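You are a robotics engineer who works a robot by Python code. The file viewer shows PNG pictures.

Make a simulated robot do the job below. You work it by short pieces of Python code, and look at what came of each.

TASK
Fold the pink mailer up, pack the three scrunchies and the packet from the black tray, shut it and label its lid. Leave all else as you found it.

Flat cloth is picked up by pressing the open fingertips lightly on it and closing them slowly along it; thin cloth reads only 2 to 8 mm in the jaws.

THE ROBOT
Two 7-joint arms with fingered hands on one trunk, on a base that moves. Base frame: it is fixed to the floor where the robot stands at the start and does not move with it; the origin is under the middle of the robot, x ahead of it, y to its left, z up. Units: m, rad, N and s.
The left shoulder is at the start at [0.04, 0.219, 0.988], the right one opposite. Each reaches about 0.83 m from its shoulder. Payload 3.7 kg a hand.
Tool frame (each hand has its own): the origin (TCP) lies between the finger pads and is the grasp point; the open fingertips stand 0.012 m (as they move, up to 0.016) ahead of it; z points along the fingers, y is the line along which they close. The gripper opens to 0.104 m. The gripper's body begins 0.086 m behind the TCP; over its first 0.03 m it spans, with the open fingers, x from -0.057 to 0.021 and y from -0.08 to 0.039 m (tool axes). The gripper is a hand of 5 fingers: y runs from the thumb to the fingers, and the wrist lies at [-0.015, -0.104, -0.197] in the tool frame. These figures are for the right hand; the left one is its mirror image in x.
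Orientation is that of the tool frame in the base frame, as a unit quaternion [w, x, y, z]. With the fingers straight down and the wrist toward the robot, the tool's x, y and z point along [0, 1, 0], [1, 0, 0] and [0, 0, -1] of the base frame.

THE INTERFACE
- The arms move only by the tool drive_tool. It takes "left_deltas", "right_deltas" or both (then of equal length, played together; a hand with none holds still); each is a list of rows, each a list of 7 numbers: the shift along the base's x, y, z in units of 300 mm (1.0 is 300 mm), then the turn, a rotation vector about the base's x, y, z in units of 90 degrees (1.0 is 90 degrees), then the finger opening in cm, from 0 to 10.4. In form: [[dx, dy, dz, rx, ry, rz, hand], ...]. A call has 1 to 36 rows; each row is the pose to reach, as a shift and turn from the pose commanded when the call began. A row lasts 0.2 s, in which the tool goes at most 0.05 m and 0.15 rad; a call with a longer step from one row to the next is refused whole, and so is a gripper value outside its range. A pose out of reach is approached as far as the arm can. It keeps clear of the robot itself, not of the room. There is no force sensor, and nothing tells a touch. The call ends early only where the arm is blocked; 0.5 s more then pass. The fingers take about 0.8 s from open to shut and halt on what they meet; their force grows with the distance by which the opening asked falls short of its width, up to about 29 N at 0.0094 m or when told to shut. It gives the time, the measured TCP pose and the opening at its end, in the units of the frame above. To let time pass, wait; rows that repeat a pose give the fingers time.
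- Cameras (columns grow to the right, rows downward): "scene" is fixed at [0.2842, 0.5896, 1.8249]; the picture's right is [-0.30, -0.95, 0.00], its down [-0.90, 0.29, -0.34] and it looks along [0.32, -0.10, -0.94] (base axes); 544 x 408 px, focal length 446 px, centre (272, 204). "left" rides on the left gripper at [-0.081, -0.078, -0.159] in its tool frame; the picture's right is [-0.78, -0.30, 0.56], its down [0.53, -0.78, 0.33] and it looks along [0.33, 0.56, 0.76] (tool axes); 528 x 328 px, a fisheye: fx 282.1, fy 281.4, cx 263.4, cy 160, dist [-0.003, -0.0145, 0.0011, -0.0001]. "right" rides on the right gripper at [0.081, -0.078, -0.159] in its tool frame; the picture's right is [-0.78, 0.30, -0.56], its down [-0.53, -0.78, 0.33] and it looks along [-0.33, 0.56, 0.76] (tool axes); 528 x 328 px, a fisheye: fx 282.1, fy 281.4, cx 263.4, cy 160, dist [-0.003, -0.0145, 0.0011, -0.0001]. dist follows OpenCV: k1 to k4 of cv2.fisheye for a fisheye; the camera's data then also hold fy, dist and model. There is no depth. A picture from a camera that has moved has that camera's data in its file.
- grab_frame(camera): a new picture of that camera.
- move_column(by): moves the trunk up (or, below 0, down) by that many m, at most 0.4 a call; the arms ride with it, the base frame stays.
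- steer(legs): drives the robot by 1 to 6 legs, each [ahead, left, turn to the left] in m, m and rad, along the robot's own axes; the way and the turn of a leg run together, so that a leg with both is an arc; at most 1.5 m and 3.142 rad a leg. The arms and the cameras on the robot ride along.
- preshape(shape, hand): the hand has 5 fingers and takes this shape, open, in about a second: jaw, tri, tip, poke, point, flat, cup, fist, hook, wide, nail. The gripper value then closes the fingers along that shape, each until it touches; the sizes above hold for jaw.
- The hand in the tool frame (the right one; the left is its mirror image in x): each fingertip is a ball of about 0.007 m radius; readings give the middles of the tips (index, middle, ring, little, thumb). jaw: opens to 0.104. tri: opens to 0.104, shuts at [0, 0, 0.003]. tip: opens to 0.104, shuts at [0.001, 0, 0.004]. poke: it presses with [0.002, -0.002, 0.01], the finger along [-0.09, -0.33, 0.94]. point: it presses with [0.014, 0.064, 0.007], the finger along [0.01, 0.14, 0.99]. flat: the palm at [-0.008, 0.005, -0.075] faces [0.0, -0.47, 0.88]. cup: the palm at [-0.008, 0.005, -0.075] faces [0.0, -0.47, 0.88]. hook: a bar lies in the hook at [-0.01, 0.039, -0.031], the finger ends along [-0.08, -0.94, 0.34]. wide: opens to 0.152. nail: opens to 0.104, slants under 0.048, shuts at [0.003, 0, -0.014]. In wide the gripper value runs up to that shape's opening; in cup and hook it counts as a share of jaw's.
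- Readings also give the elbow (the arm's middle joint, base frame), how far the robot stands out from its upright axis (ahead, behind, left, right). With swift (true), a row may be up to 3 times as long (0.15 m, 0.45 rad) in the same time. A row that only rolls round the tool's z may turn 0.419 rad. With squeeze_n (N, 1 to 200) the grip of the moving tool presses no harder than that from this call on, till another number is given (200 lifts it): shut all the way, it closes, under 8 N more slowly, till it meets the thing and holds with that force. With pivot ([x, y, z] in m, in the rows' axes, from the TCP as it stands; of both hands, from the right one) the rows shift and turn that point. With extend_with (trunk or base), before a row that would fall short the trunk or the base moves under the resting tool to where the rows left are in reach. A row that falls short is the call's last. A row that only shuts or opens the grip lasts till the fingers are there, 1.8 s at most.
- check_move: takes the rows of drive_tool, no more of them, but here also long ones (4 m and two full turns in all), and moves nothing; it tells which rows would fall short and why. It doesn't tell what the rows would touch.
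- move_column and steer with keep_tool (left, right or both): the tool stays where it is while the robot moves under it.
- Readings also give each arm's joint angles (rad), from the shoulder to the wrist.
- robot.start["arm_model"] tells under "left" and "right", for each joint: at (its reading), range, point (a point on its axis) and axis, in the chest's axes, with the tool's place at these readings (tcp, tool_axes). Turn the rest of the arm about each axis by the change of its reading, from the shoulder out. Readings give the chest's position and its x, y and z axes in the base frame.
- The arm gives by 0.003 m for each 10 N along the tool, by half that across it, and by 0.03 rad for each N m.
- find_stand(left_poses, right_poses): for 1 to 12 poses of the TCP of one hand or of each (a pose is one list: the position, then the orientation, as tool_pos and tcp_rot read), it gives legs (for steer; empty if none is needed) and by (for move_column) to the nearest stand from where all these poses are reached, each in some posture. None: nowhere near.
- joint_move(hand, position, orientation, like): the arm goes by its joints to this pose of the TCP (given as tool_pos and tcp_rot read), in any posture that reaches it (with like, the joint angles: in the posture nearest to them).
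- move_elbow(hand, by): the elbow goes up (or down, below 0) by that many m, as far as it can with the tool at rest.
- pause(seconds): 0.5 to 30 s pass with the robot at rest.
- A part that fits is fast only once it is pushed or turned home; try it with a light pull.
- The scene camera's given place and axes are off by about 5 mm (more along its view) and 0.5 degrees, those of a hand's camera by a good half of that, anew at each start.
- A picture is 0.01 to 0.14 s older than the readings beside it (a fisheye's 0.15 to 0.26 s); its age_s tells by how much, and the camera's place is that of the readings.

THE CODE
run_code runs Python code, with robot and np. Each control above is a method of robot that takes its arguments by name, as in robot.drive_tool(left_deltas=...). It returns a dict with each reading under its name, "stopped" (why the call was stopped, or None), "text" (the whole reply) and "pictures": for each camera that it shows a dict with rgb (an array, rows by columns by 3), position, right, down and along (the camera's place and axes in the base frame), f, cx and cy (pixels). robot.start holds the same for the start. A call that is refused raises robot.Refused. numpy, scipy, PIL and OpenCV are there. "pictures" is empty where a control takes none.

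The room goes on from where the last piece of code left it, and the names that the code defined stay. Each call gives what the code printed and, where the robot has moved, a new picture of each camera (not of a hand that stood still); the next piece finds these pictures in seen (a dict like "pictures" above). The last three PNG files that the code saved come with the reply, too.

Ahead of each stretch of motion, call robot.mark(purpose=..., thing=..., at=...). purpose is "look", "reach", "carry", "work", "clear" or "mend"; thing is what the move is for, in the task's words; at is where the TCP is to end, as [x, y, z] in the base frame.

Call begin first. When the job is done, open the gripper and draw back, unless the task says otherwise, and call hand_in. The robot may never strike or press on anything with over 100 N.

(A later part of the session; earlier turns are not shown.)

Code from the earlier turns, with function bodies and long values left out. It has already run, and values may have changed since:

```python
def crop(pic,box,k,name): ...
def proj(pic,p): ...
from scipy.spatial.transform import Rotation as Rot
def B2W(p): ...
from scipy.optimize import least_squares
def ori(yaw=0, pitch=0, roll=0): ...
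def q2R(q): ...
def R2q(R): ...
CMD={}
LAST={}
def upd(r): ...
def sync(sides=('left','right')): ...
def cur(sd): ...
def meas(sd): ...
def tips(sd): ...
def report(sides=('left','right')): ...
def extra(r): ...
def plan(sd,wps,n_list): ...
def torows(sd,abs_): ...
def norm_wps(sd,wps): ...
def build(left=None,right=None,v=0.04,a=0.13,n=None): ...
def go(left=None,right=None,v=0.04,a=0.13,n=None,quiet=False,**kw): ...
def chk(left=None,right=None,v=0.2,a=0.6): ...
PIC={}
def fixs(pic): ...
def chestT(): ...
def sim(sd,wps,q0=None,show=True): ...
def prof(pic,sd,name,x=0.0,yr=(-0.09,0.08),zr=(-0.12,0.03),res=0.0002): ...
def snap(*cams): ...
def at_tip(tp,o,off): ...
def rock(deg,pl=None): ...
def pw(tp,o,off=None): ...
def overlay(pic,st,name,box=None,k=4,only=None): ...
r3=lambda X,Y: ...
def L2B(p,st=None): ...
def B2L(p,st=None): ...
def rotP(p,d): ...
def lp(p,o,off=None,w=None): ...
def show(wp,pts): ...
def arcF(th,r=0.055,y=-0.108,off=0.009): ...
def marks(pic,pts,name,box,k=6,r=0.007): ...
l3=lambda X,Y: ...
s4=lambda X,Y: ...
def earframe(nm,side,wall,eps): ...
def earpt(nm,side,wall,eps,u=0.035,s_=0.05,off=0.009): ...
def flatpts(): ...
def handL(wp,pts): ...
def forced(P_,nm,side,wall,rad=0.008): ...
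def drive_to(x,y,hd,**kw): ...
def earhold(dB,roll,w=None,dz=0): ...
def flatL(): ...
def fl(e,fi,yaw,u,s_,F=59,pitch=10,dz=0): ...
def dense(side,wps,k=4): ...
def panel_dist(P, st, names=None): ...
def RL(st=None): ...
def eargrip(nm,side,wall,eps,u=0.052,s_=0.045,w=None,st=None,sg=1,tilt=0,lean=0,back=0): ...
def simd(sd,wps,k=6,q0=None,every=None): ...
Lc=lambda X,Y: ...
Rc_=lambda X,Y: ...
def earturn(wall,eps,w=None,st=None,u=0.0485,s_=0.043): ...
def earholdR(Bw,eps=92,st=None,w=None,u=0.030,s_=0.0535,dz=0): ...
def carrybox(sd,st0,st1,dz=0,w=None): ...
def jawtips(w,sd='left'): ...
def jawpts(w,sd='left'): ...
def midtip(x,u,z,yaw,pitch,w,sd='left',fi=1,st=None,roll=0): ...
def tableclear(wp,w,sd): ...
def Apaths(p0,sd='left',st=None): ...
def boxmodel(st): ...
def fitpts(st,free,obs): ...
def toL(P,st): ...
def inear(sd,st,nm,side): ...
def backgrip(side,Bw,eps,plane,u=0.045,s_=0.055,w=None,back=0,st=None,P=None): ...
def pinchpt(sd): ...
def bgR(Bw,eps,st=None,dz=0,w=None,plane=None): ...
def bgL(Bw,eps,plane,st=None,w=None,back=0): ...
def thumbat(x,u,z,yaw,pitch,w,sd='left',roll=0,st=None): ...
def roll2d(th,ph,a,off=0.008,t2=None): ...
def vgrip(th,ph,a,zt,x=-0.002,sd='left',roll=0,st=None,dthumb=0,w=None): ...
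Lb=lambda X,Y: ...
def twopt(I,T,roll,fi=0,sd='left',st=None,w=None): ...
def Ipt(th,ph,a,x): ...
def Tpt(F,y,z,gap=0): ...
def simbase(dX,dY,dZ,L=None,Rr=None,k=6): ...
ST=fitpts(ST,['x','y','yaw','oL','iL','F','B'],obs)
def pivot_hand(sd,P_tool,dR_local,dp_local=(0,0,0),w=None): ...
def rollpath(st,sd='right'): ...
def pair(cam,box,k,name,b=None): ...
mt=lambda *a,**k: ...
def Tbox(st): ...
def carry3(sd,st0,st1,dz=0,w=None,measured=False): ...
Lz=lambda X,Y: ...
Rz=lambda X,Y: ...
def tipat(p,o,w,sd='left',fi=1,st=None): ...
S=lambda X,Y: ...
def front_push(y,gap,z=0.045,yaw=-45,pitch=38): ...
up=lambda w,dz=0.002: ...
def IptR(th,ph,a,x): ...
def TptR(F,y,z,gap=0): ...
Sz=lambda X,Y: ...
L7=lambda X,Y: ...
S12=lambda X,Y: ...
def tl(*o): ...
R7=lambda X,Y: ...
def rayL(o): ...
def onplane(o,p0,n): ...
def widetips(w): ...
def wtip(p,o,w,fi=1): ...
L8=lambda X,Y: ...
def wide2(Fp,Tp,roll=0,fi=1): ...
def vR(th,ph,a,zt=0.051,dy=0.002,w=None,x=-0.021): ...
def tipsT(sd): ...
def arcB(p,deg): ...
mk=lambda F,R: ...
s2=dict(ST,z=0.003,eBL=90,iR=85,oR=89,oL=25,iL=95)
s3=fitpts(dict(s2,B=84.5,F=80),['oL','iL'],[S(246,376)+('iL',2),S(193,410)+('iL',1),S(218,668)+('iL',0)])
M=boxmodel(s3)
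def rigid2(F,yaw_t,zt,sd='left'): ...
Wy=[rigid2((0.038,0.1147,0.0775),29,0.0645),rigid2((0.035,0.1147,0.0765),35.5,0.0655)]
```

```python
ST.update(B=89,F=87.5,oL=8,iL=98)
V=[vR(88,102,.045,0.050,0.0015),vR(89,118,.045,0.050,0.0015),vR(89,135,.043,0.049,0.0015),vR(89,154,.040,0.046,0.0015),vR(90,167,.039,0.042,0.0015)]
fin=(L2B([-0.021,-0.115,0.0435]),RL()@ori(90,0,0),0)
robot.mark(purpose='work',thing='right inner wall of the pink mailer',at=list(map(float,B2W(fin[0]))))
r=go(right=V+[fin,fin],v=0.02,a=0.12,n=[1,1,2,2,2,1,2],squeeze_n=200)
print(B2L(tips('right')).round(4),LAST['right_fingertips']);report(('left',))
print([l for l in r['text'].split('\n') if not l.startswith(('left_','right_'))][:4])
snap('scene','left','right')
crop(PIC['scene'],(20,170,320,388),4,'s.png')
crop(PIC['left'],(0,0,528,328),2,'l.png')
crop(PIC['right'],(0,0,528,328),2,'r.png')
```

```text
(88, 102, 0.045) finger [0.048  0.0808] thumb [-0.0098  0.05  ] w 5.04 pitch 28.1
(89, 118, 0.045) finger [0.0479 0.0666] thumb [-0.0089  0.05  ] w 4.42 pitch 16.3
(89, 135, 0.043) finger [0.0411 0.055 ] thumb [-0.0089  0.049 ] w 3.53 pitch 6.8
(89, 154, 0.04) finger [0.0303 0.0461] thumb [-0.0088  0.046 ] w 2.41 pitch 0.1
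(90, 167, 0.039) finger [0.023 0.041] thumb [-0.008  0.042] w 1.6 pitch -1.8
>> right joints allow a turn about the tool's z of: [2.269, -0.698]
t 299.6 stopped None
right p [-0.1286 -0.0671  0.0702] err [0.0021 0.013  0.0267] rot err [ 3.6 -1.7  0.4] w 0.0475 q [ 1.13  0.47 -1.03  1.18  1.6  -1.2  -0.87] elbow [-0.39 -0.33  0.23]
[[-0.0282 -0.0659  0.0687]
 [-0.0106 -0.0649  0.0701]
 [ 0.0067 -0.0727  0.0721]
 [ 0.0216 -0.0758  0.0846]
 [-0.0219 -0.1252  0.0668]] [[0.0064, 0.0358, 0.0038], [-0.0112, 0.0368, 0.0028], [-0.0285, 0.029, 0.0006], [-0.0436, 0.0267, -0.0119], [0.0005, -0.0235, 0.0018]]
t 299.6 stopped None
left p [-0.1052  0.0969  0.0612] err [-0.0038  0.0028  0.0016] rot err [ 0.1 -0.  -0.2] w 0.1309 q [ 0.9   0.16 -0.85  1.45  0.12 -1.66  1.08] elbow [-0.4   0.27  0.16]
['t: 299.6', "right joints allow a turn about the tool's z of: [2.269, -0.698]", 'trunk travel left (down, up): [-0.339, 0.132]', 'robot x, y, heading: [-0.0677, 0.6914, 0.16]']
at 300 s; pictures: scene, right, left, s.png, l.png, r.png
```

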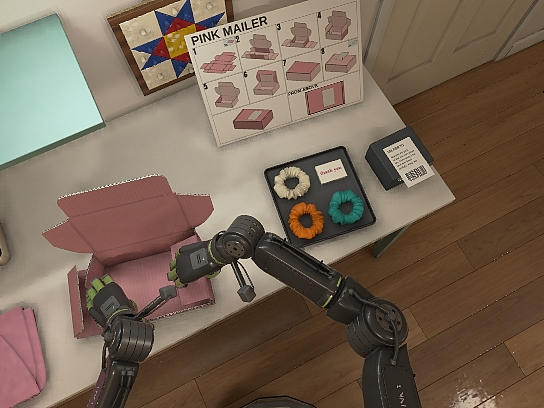

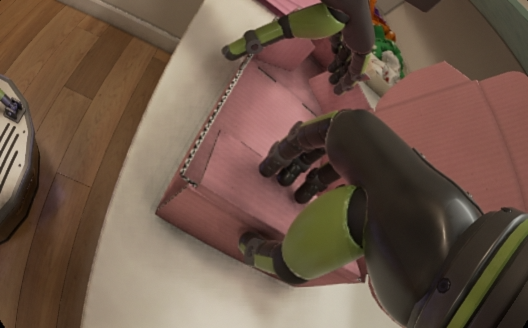

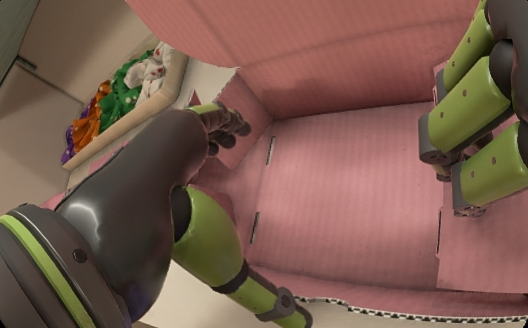

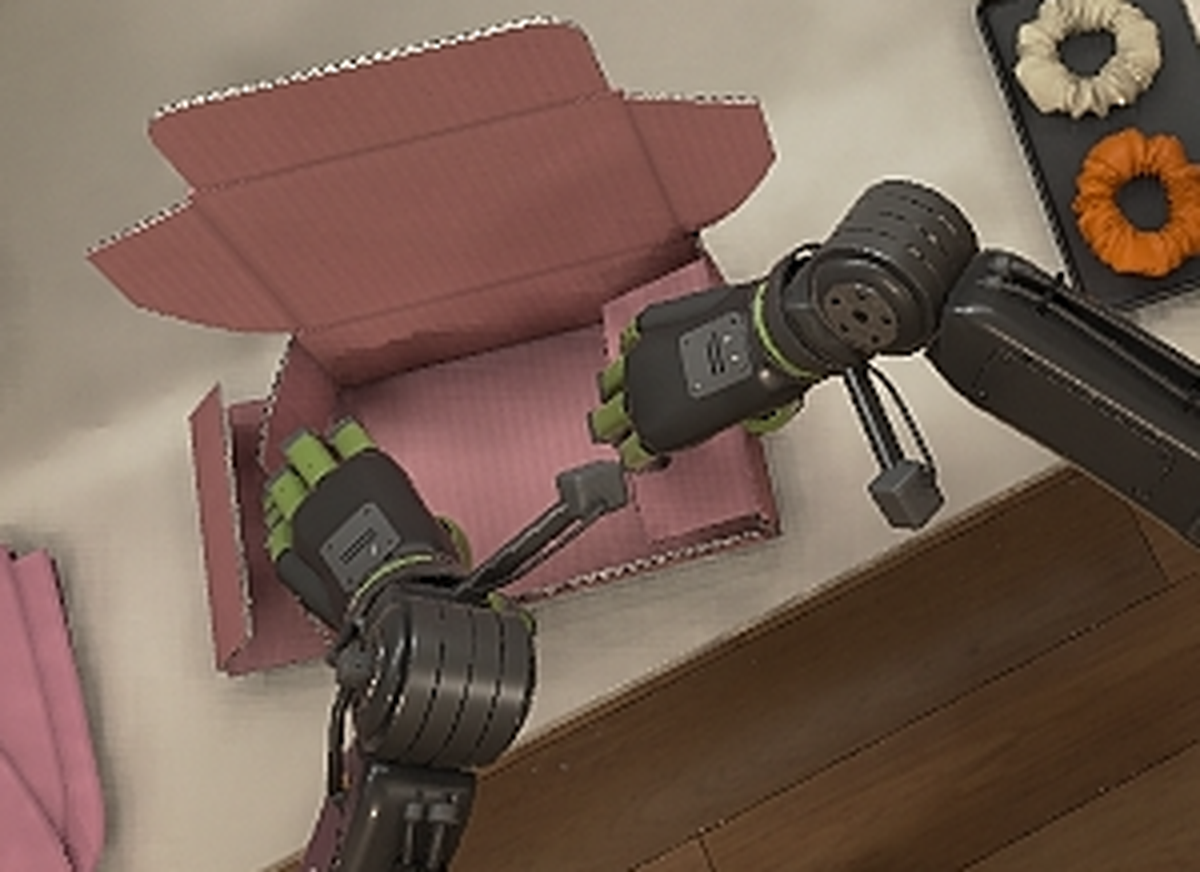

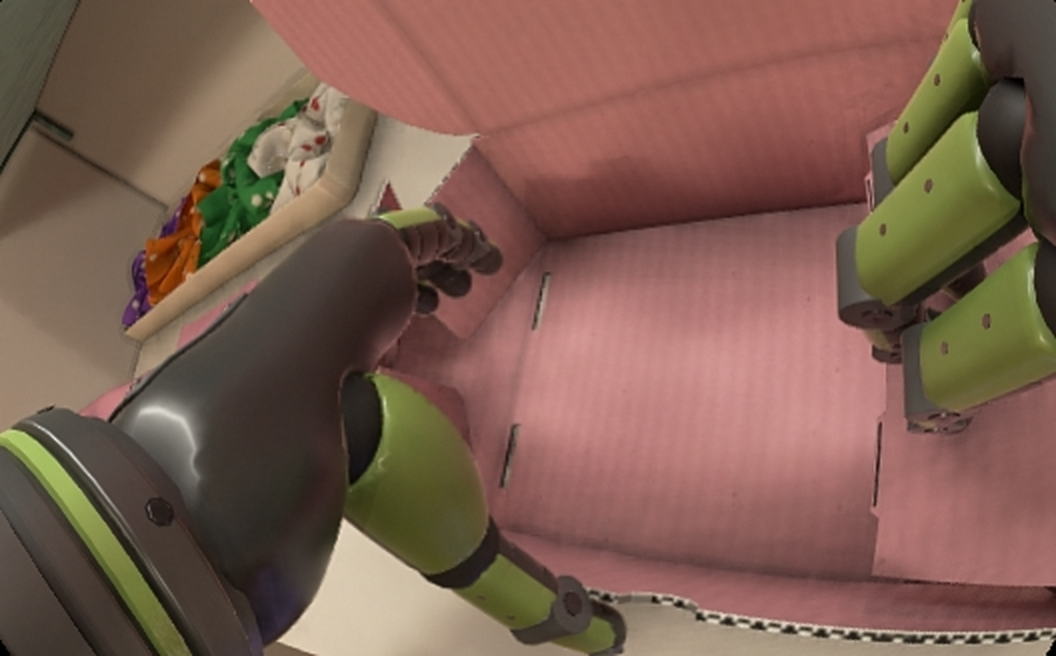

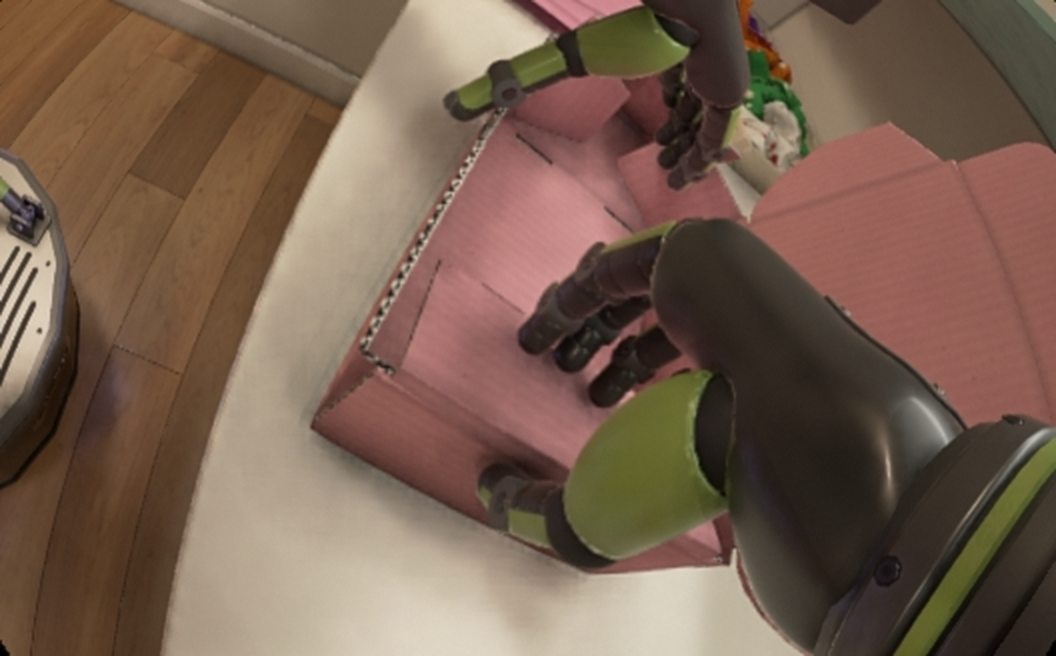

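```python
pm,Rm=meas('right')
hold=(pm+np.array([0,0,-0.009])+RL()@[0,-0.003,0],RL()@ori(90,2.5,0),0)
robot.mark(purpose='mend',thing='pink mailer: ease the stalled right fold',at=list(map(float,B2W(hold[0]))))
r=go(right=[hold],n=[2])
print(B2L(tips('right')).round(4));print(B2L(tips('left')).round(4),LAST['left_fingertips'])
snap('scene','left','right')
crop(PIC['left'],(165,55,305,195),7,'l.png')
crop(PIC['right'],(210,0,400,130),6,'r.png')
crop(PIC['scene'],(60,245,150,345),10,'s.png')
```

```text
>> right joints allow a turn about the tool's z of: [2.094, -0.698]
t 300.9 stopped None
right p [-0.1271 -0.0656  0.0721] err [0.0022 0.0044 0.0109] rot err [ 1.8 -0.7  0. ] w 0.0421 q [ 1.13  0.47 -1.02  1.19  1.6  -1.21 -0.86] elbow [-0.39 -0.33  0.23]
[[-0.0255 -0.0685  0.0704]
 [-0.0093 -0.0652  0.0702]
 [ 0.0064 -0.0743  0.0749]
 [ 0.023  -0.0749  0.0869]
 [-0.0204 -0.1236  0.0678]]
[[ 0.0344  0.0956  0.0692]
 [ 0.0253  0.1093  0.0672]
 [ 0.0165  0.1242  0.071 ]
 [ 0.0038  0.1338  0.0899]
 [-0.0919  0.0241  0.0612]] [[-0.006, 0.0725, -0.0063], [0.0104, 0.0719, -0.0043], [0.0277, 0.0726, -0.0081], [0.0426, 0.0679, -0.0272], [0.0003, -0.0727, -0.0059]]
at 301 s; pictures: scene, right, left, l.png, r.png, s.png
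```

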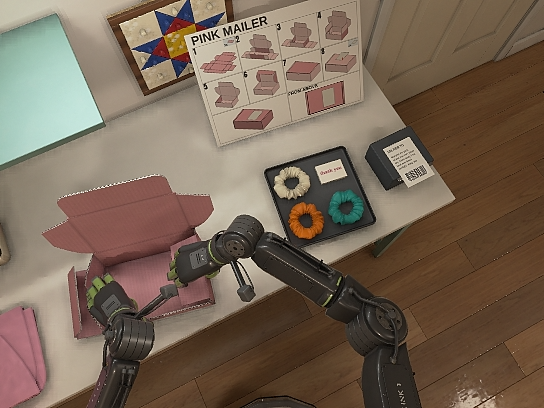

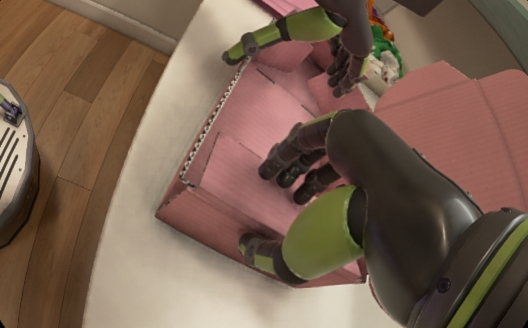

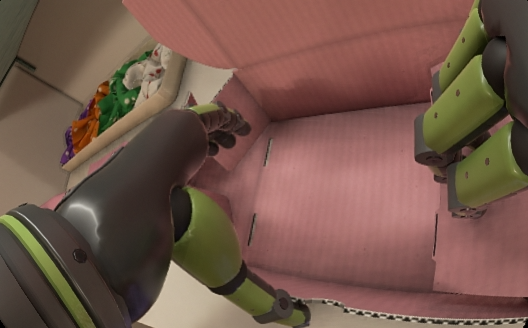

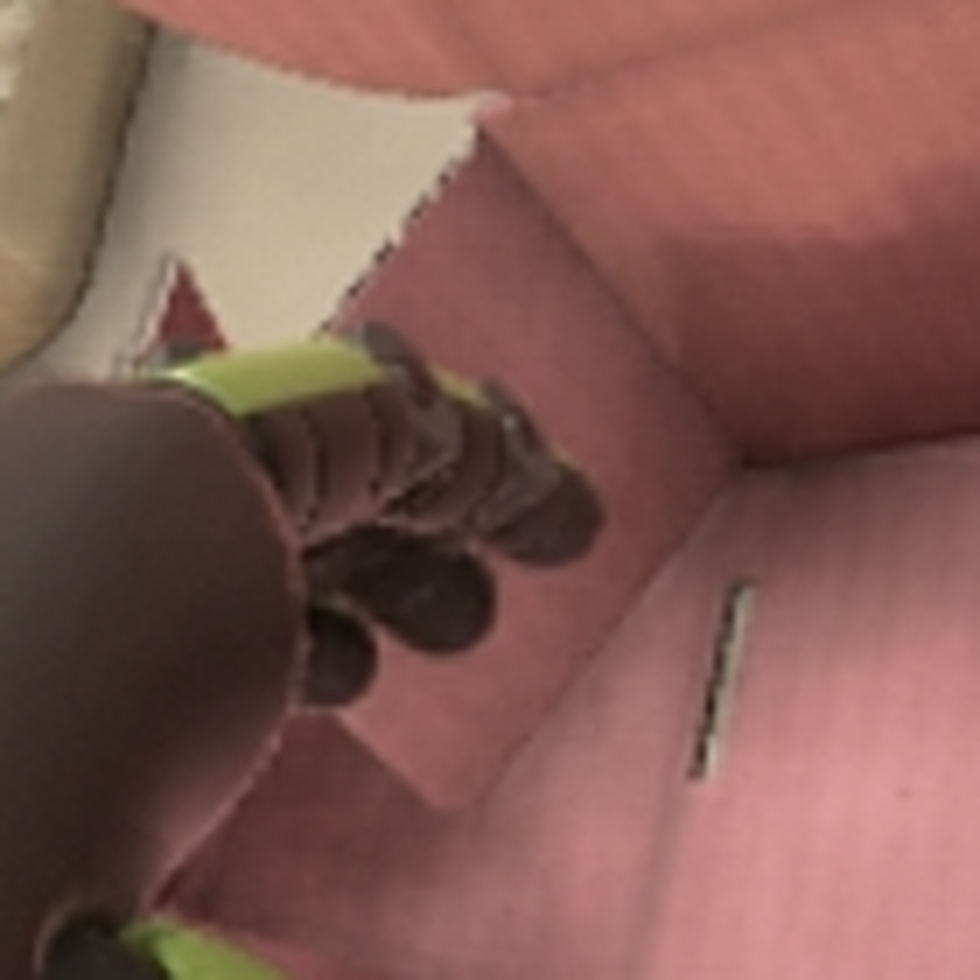

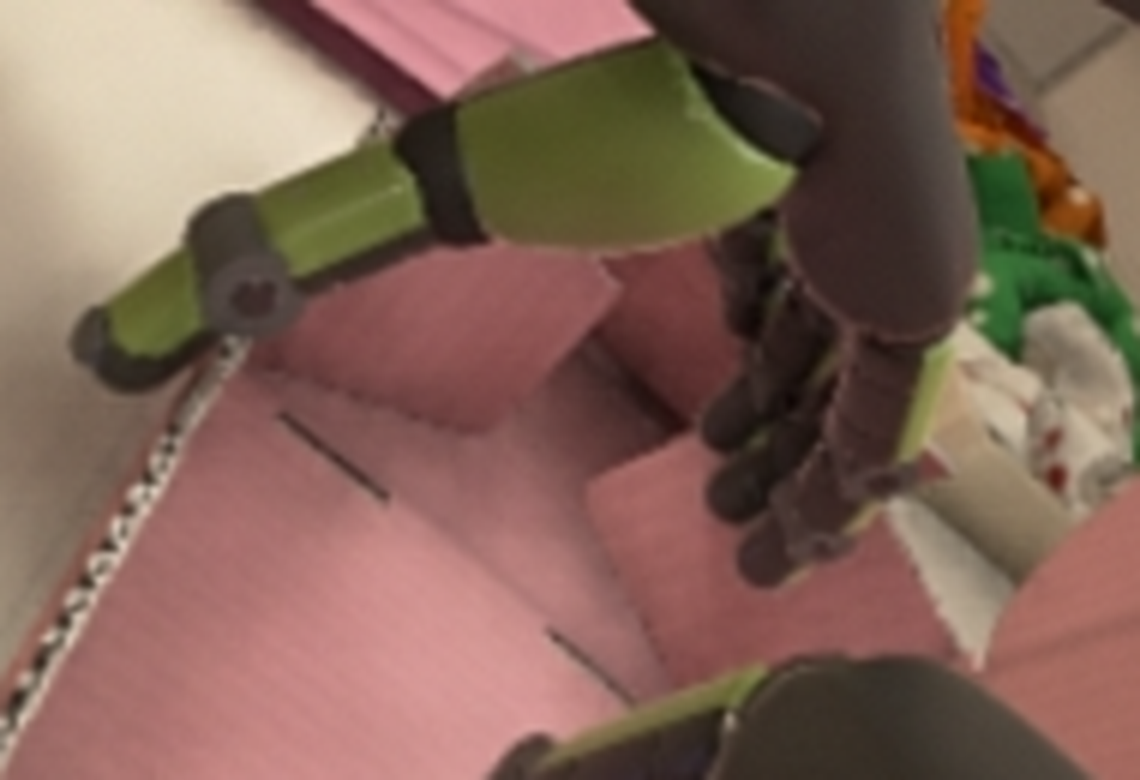

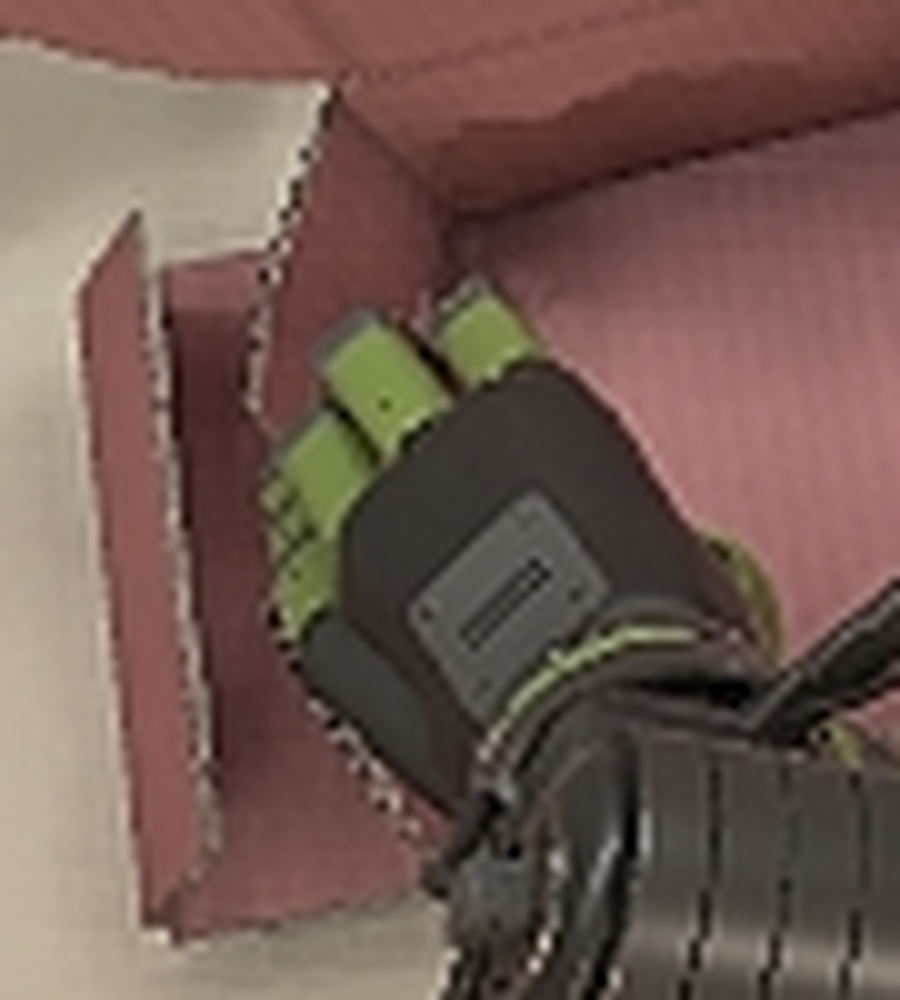

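```python
S10=lambda X,Y:(PIC['scene'],60+X/10,245+Y/10)
L7=lambda X,Y:(PIC['left'],165+X/7-0.5,55+Y/7-0.5)
R6=lambda X,Y:(PIC['right'],210+X/6-0.5,0+Y/6-0.5)
for t in tips('left')[:3]:
    u,v=proj(PIC['left'],B2W(t));u2,v2=proj(PIC['right'],B2W(t));print(np.round([(u+0.5-165)*7,(v+0.5-55)*7,(u2+0.5-210)*6,(v2+0.5)*6]))
print('root',tl(S10(330,88),L7(478,125),R6(970,665)))
print('fb',tl(L7(445,808),R6(588,487)))
print('corner',tl(S10(262,300),R6(885,495)))
for o_ in [L7(400,225),L7(330,325),S10(290,190),S10(262,300)]:
    a,d=rayL(o_);print([(a+d*(z-a[2])/d[2]).round(4).tolist() for z in (0.077,0.080,0.083)])
```

```text
[539. 515. 757. 570.]
[447. 605. 725. 510.]
[321. 669. 714. 437.]
root (array([0.0966, 0.1212, 0.0752]), array([0.0006, 0.0014, 0.0015]))
fb (array([0.0126, 0.1372, 0.0332]), array([0.0005, 0.0005]))
corner (array([0.0532, 0.1379, 0.0841]), array([0.0042, 0.0042]))
[[0.0787, 0.1267, 0.077], [0.0756, 0.1228, 0.08], [0.0726, 0.1189, 0.083]]
[[0.0646, 0.1348, 0.077], [0.0619, 0.1307, 0.08], [0.0592, 0.1267, 0.083]]
[[0.0746, 0.1327, 0.077], [0.0736, 0.1317, 0.08], [0.0727, 0.1306, 0.083]]
[[0.0513, 0.1419, 0.077], [0.0504, 0.1408, 0.08], [0.0495, 0.1397, 0.083]]
at 301 s; pictures: none, as the robot has not moved
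```

```python
def wideF(Fp,Tp,w=15.2,fi=1):
    # thumb exactly at Tp, finger along the direction to Fp
    Fp=np.array(Fp);Tp=np.array(Tp);t=widetips(w);d=Fp-Tp
    def f(x):
        v=ori(x[0],x[1],0)@(t[fi]-t[4]);return [v[1]-d[1],v[2]-d[2]]
    r=least_squares(f,[8,6.],xtol=1e-12,ftol=1e-14,gtol=1e-14);R=ori(r.x[0],r.x[1],0)
    print('yaw,pitch',r.x.round(1),'finger',(Tp+R@(t[fi]-t[4])).round(4))
    return (L2B(Tp-R@t[4]),RL()@R,w)
W=[wideF((0,0.114,0.088),(-0.098,0.030,0.066),14.0),
   wideF((0,0.120,0.098),(-0.102,0.060,0.068),15.2),
   wideF((0,0.128,0.098),(-0.100,0.098,0.069),15.2),
   wideF((0,0.1315,0.095),(-0.095,0.108,0.070),15.2)]
simd('left',W)
robot.mark(purpose='mend',thing='pink mailer: front wall and back-left ear, to hold both long walls upright again',at=list(map(float,B2W(W[-1][0]))))
r=go(left=W,v=0.012,a=0.12)
print(B2L(tips('left')).round(4),LAST['left_fingertips']);report(('right',))
snap('scene','left','right')
crop(PIC['left'],(165,55,305,195),7,'l.png')
crop(PIC['right'],(210,0,400,130),6,'r.png')
crop(PIC['scene'],(20,170,320,388),4,'s.png')
```

```text
yaw,pitch [29.2  9. ] finger [0.0282 0.114  0.088 ]
yaw,pitch [17.5 11.2] finger [0.0481 0.12   0.098 ]
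yaw,pitch [ 6.4 10.9] finger [0.0591 0.128  0.098 ]
yaw,pitch [4.1 9.5] finger [0.0658 0.1315 0.095 ]
left [-0.103  0.102  0.069] [ 0.87  0.22 -0.88  1.56  0.07 -1.61  1.08] e 0.0 elb [-0.41  0.29  0.15] wr [-0.23  0.08  0.25]
left [-0.091  0.117  0.07 ] [ 0.85  0.34 -0.86  1.61  0.18 -1.42  0.92] e 0.0 elb [-0.42  0.33  0.15] wr [-0.23  0.12  0.24]
left [-0.081  0.138  0.071] [ 0.86  0.44 -0.83  1.59  0.38 -1.24  0.71] e 0.0 elb [-0.43  0.36  0.16] wr [-0.22  0.17  0.24]
left [-0.074  0.143  0.07 ] [ 0.89  0.45 -0.83  1.54  0.45 -1.21  0.64] e 0.0 elb [-0.42  0.36  0.17] wr [-0.21  0.18  0.25]
>> left joints allow a turn about the tool's z of: [1.745, -1.92]
t 303.5 stopped None
left p [-0.0774  0.1436  0.0701] err [-0.0033  0.0006  0.0003] rot err [0.  0.1 0.1] w 0.1511 q [ 0.89  0.44 -0.83  1.55  0.44 -1.23  0.64] elbow [-0.42  0.36  0.17]
[[ 0.0659  0.1148  0.0977]
 [ 0.0645  0.1309  0.0968]
 [ 0.0638  0.1482  0.1008]
 [ 0.0528  0.1665  0.1203]
 [-0.1005  0.1094  0.0716]] [[-0.0059, 0.0836, -0.0141], [0.0102, 0.0832, -0.0133], [0.0275, 0.0844, -0.0171], [0.0466, 0.0781, -0.0379], [0.0007, -0.0848, -0.0156]]
t 303.5 stopped None
right p [-0.1269 -0.0646  0.0728] err [0.0023 0.0054 0.0116] rot err [ 1.6 -0.9  0. ] w 0.0406 q [ 1.13  0.46 -1.02  1.19  1.6  -1.21 -0.85] elbow [-0.39 -0.33  0.23]
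at 304 s; pictures: scene, left, l.png, r.png, s.png
```

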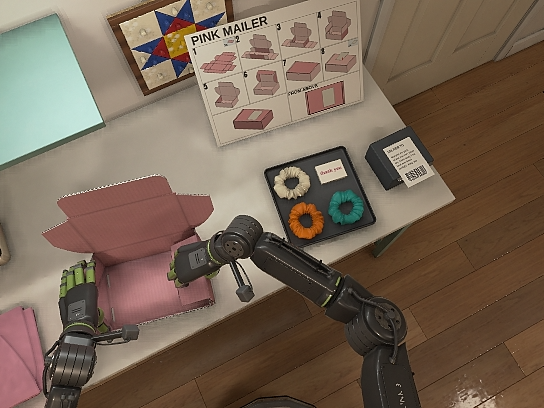

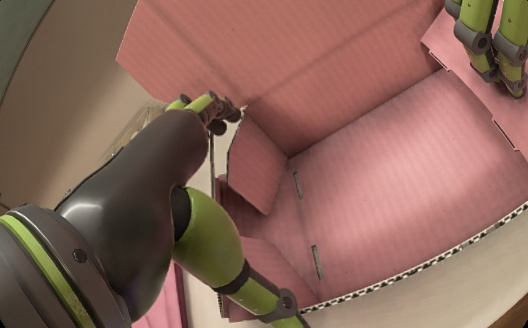

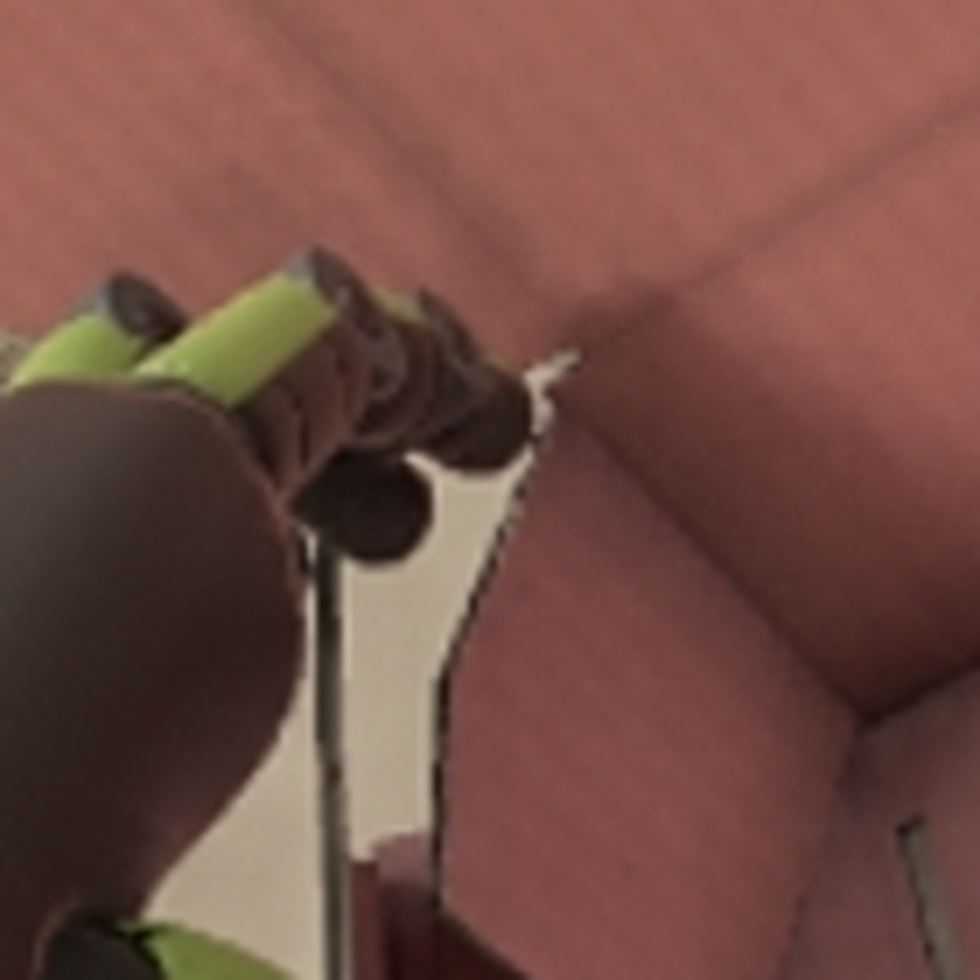

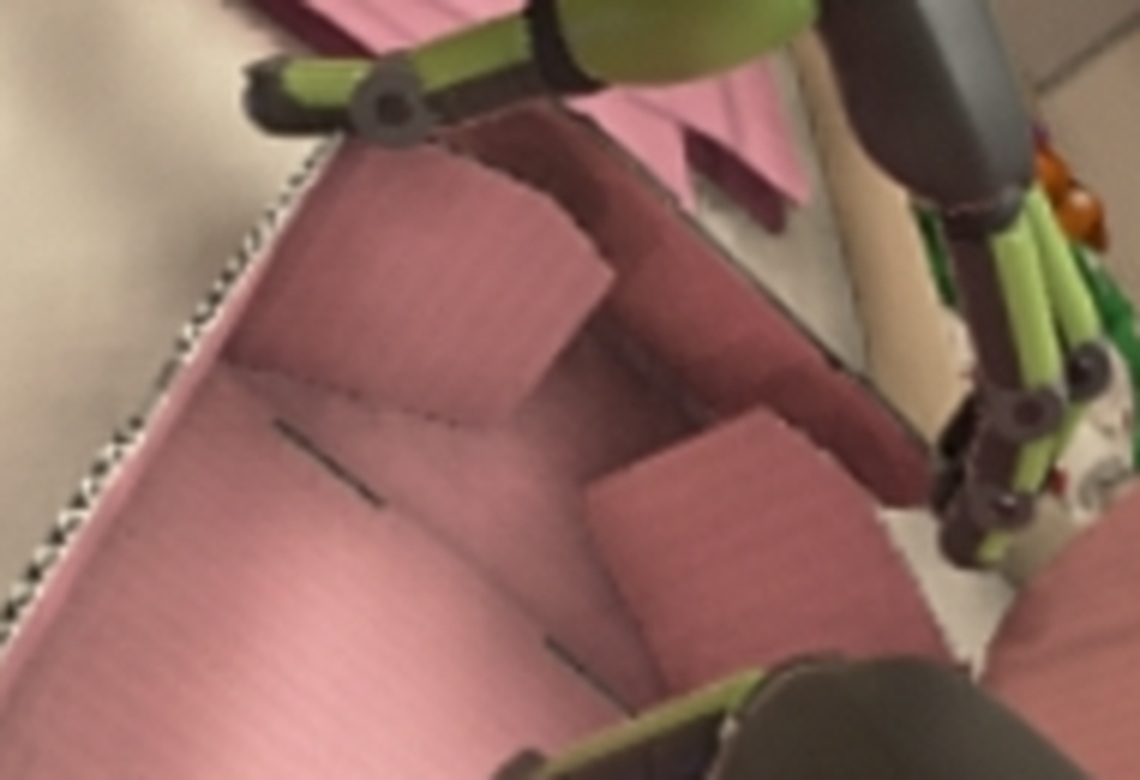

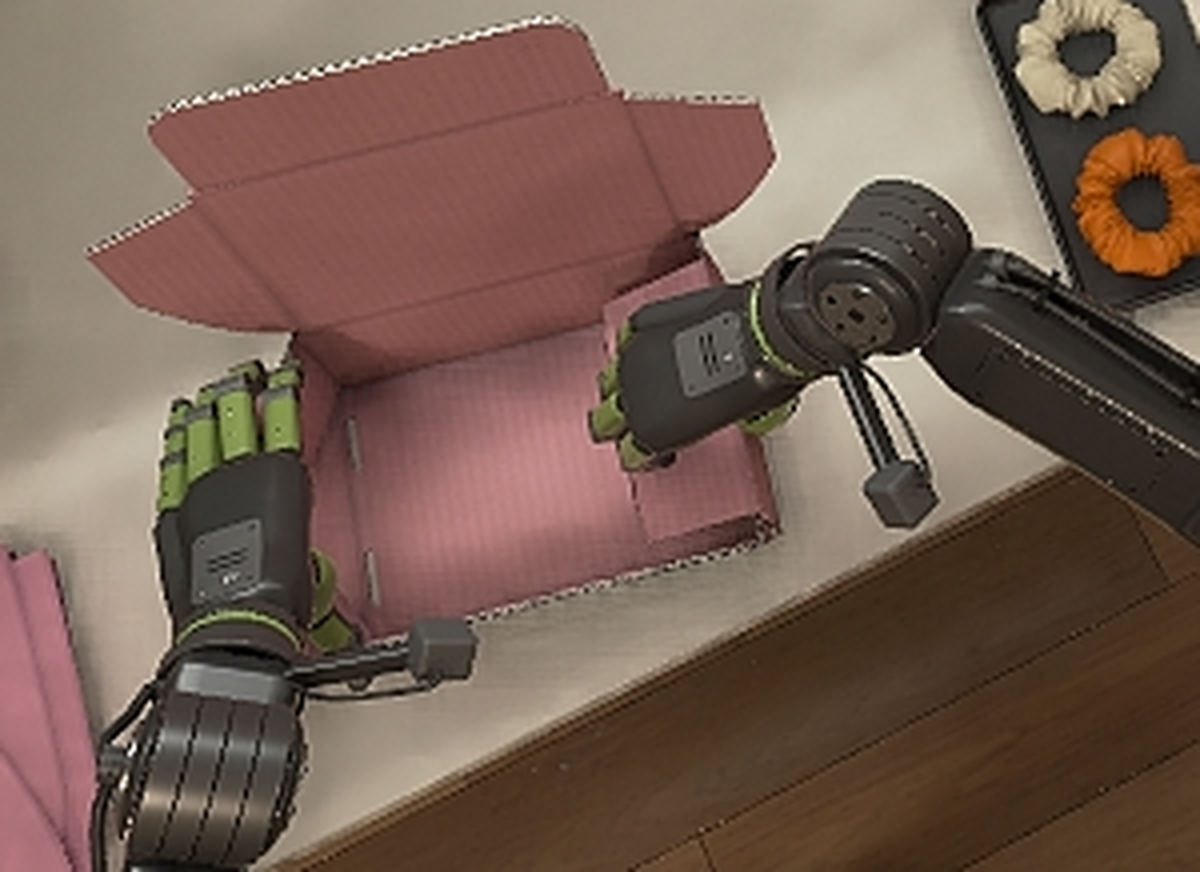

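```python
P=[]
for t in tips('left')[:3]:
    u,v=proj(PIC['left'],B2W(t));u2,v2=proj(PIC['right'],B2W(t));P.append([(u+0.5-165)*7,(v+0.5-55)*7,(u2+0.5-210)*6,(v2+0.5)*6]);print(np.round(P[-1]))
dl=np.array(P[1][:2])-[378,510];dr=np.array(P[0][2:])-[966,543];print(dl,dr)
print('corner',tl(L7(*(np.array([442,680])+dl)),R6(*(np.array([880,510])+dr))))
print('ftop',tl(L7(*(np.array([438,908])+dl)),R6(*(np.array([765,405])+dr))))
for q,z in [((492,565),0.0795),((468,620),0.081),((520,490),0.078)]:
    a,d=rayL(L7(*(np.array(q)+dl)));print((a+d*(z-a[2])/d[2]).round(4))
```

```text
[471. 417. 952. 546.]
[376. 502. 943. 503.]
[252. 565. 953. 451.]
[-1.7968 -7.9872] [-13.6272   2.9265]
corner (array([0.0605, 0.1422, 0.075 ]), array([0.0017, 0.0017]))
ftop (array([0.0253, 0.1455, 0.0737]), array([0.0001, 0.0001]))
[0.0655 0.1279 0.0795]
[0.0573 0.1313 0.081 ]
[0.0772 0.1233 0.078 ]
at 304 s; pictures: none, as the robot has not moved
```

```python
w1=rigid2((0.070,0.1285,0.089),7.3,0.070);w2=rigid2((0.0695,0.1285,0.082),7.3,0.069)
print(handL(w2,tipsT('left')).round(4))
r=go(left=[w1,w2],n=[1,2])
print(B2L(tips('left')).round(4),LAST['left_fingertips']);report(('right',))
snap('scene','left','right')
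crop(PIC['left'],(165,55,305,195),7,'l.png')
crop(PIC['right'],(210,0,400,130),6,'r.png')
```

```text
[[ 0.071   0.1125  0.0829]
 [ 0.0695  0.1285  0.082 ]
 [ 0.0691  0.1458  0.0858]
 [ 0.0596  0.1644  0.1059]
 [-0.0969  0.1072  0.069 ]]
>> left joints allow a turn about the tool's z of: [1.571, -1.745]
t 304.6 stopped None
left p [-0.0756  0.142   0.0642] err [-0.0009  0.0014  0.003 ] rot err [ 0.2  0.3 -0.1] w 0.1516 q [ 0.92  0.41 -0.84  1.47  0.51 -1.26  0.6 ] elbow [-0.42  0.35  0.18]
[[ 0.0699  0.1134  0.0853]
 [ 0.0682  0.131   0.084 ]
 [ 0.0682  0.1468  0.0884]
 [ 0.0589  0.1653  0.1085]
 [-0.0982  0.1075  0.0736]] [[-0.0059, 0.0836, -0.0141], [0.0117, 0.083, -0.0128], [0.0275, 0.0844, -0.0171], [0.0466, 0.0781, -0.0379], [-0.0004, -0.0849, -0.0167]]
t 304.6 stopped None
right p [-0.1269 -0.0641  0.0729] err [0.0024 0.0059 0.0117] rot err [ 1.5 -1.   0. ] w 0.0411 q [ 1.13  0.46 -1.03  1.19  1.6  -1.21 -0.85] elbow [-0.39 -0.33  0.23]
at 305 s; pictures: scene, left, l.png, r.png
```

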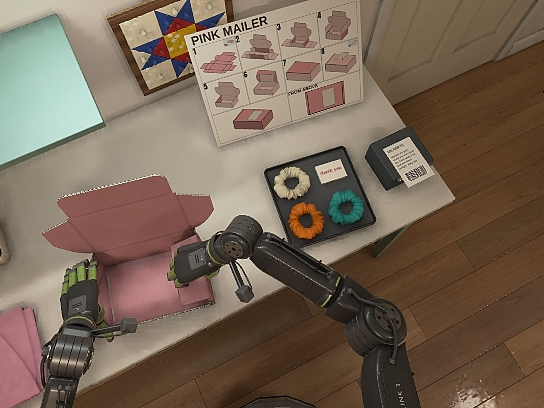

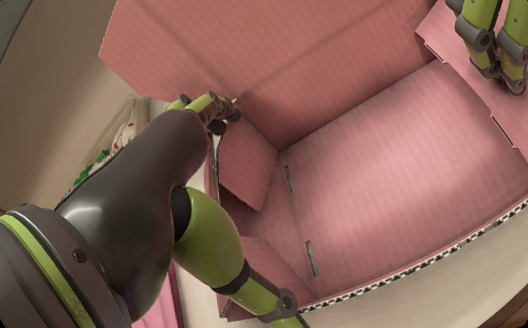

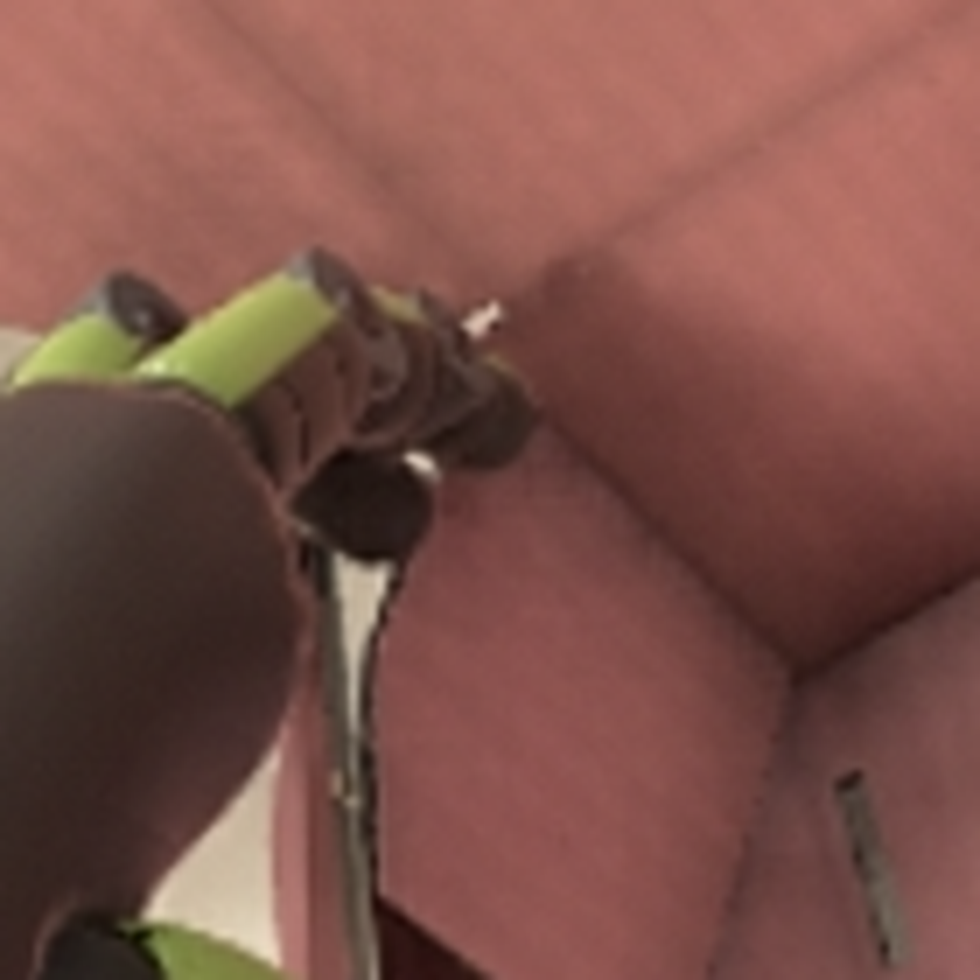

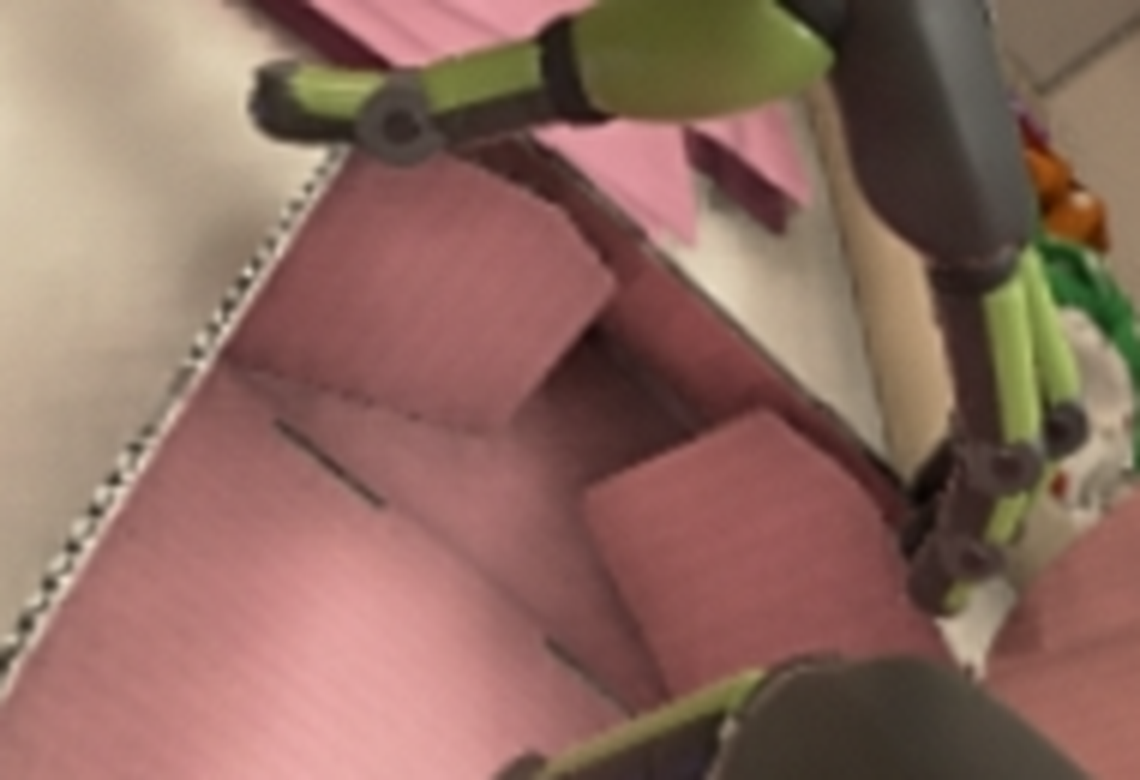

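```python
w0=rigid2((0.0695,0.128,0.080),7.3,0.070)
Wy=[w0,w0,rigid2((0.065,0.123,0.0795),12.5,0.070),rigid2((0.057,0.119,0.0785),21.5,0.069)]
wr0=vR(88,100,.046,zt=0.054,dy=0.001,w=5.3);wr=vR(88,84,.047,zt=0.050,dy=0.001,w=6.1)
robot.mark(purpose='work',thing='pink mailer: draw front and back wall upright',at=list(map(float,B2W(Wy[-1][0]))))
r=go(left=Wy,right=[wr0,wr,wr,wr],n=[3,2,2,3],a=0.14)
print(B2L(tips('left')).round(4),LAST['left_fingertips'])
snap('scene','left','right')
crop(PIC['left'],(165,55,305,195),7,'l.png')
overlay(PIC['scene'],dict(s2,B=83,F=85),'s.png',(20,170,320,388),4,only=('base','B','F','lid','tuck'))
overlay(PIC['right'],dict(s2,B=83,F=85),'r.png',None,2,only=('base','F','oR','iR'))
```

```text
(88, 100, 0.046) finger [0.0489 0.0823] thumb [-0.0099  0.054 ] w 5.02 pitch 25.7
(88, 84, 0.047) finger [0.047  0.0959] thumb [-0.0098  0.05  ] w 5.8 pitch 39.0
>> left joints allow a turn about the tool's z of: [1.92, -1.571]
>> right joints allow a turn about the tool's z of: [0.698, -0.873]
t 307.1 stopped None
left p [-0.0873  0.1125  0.0617] err [-0.0006 -0.0009  0.0025] rot err [ 0.2 -0.8 -0.4] w 0.1517 q [ 0.92  0.31 -0.88  1.51  0.3  -1.44  0.89] elbow [-0.41  0.32  0.17]
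right p [-0.1283 -0.0649  0.0738] err [-0.0007 -0.0001 -0.0019] rot err [-0.2 -0.1  0.1] w 0.0539 q [ 0.83  0.49 -0.68  1.12  2.03 -1.11 -1.35] elbow [-0.44 -0.34  0.16]
[[ 0.0622  0.1008  0.0836]
 [ 0.0574  0.117   0.0834]
 [ 0.0513  0.1323  0.0866]
 [ 0.0395  0.1488  0.1066]
 [-0.0984  0.0577  0.069 ]] [[-0.0059, 0.0836, -0.0141], [0.011, 0.0837, -0.014], [0.0274, 0.0827, -0.0173], [0.0466, 0.0781, -0.0379], [-0.0001, -0.0832, -0.0151]]
at 307 s; pictures: scene, right, left, l.png, s.png, r.png
```

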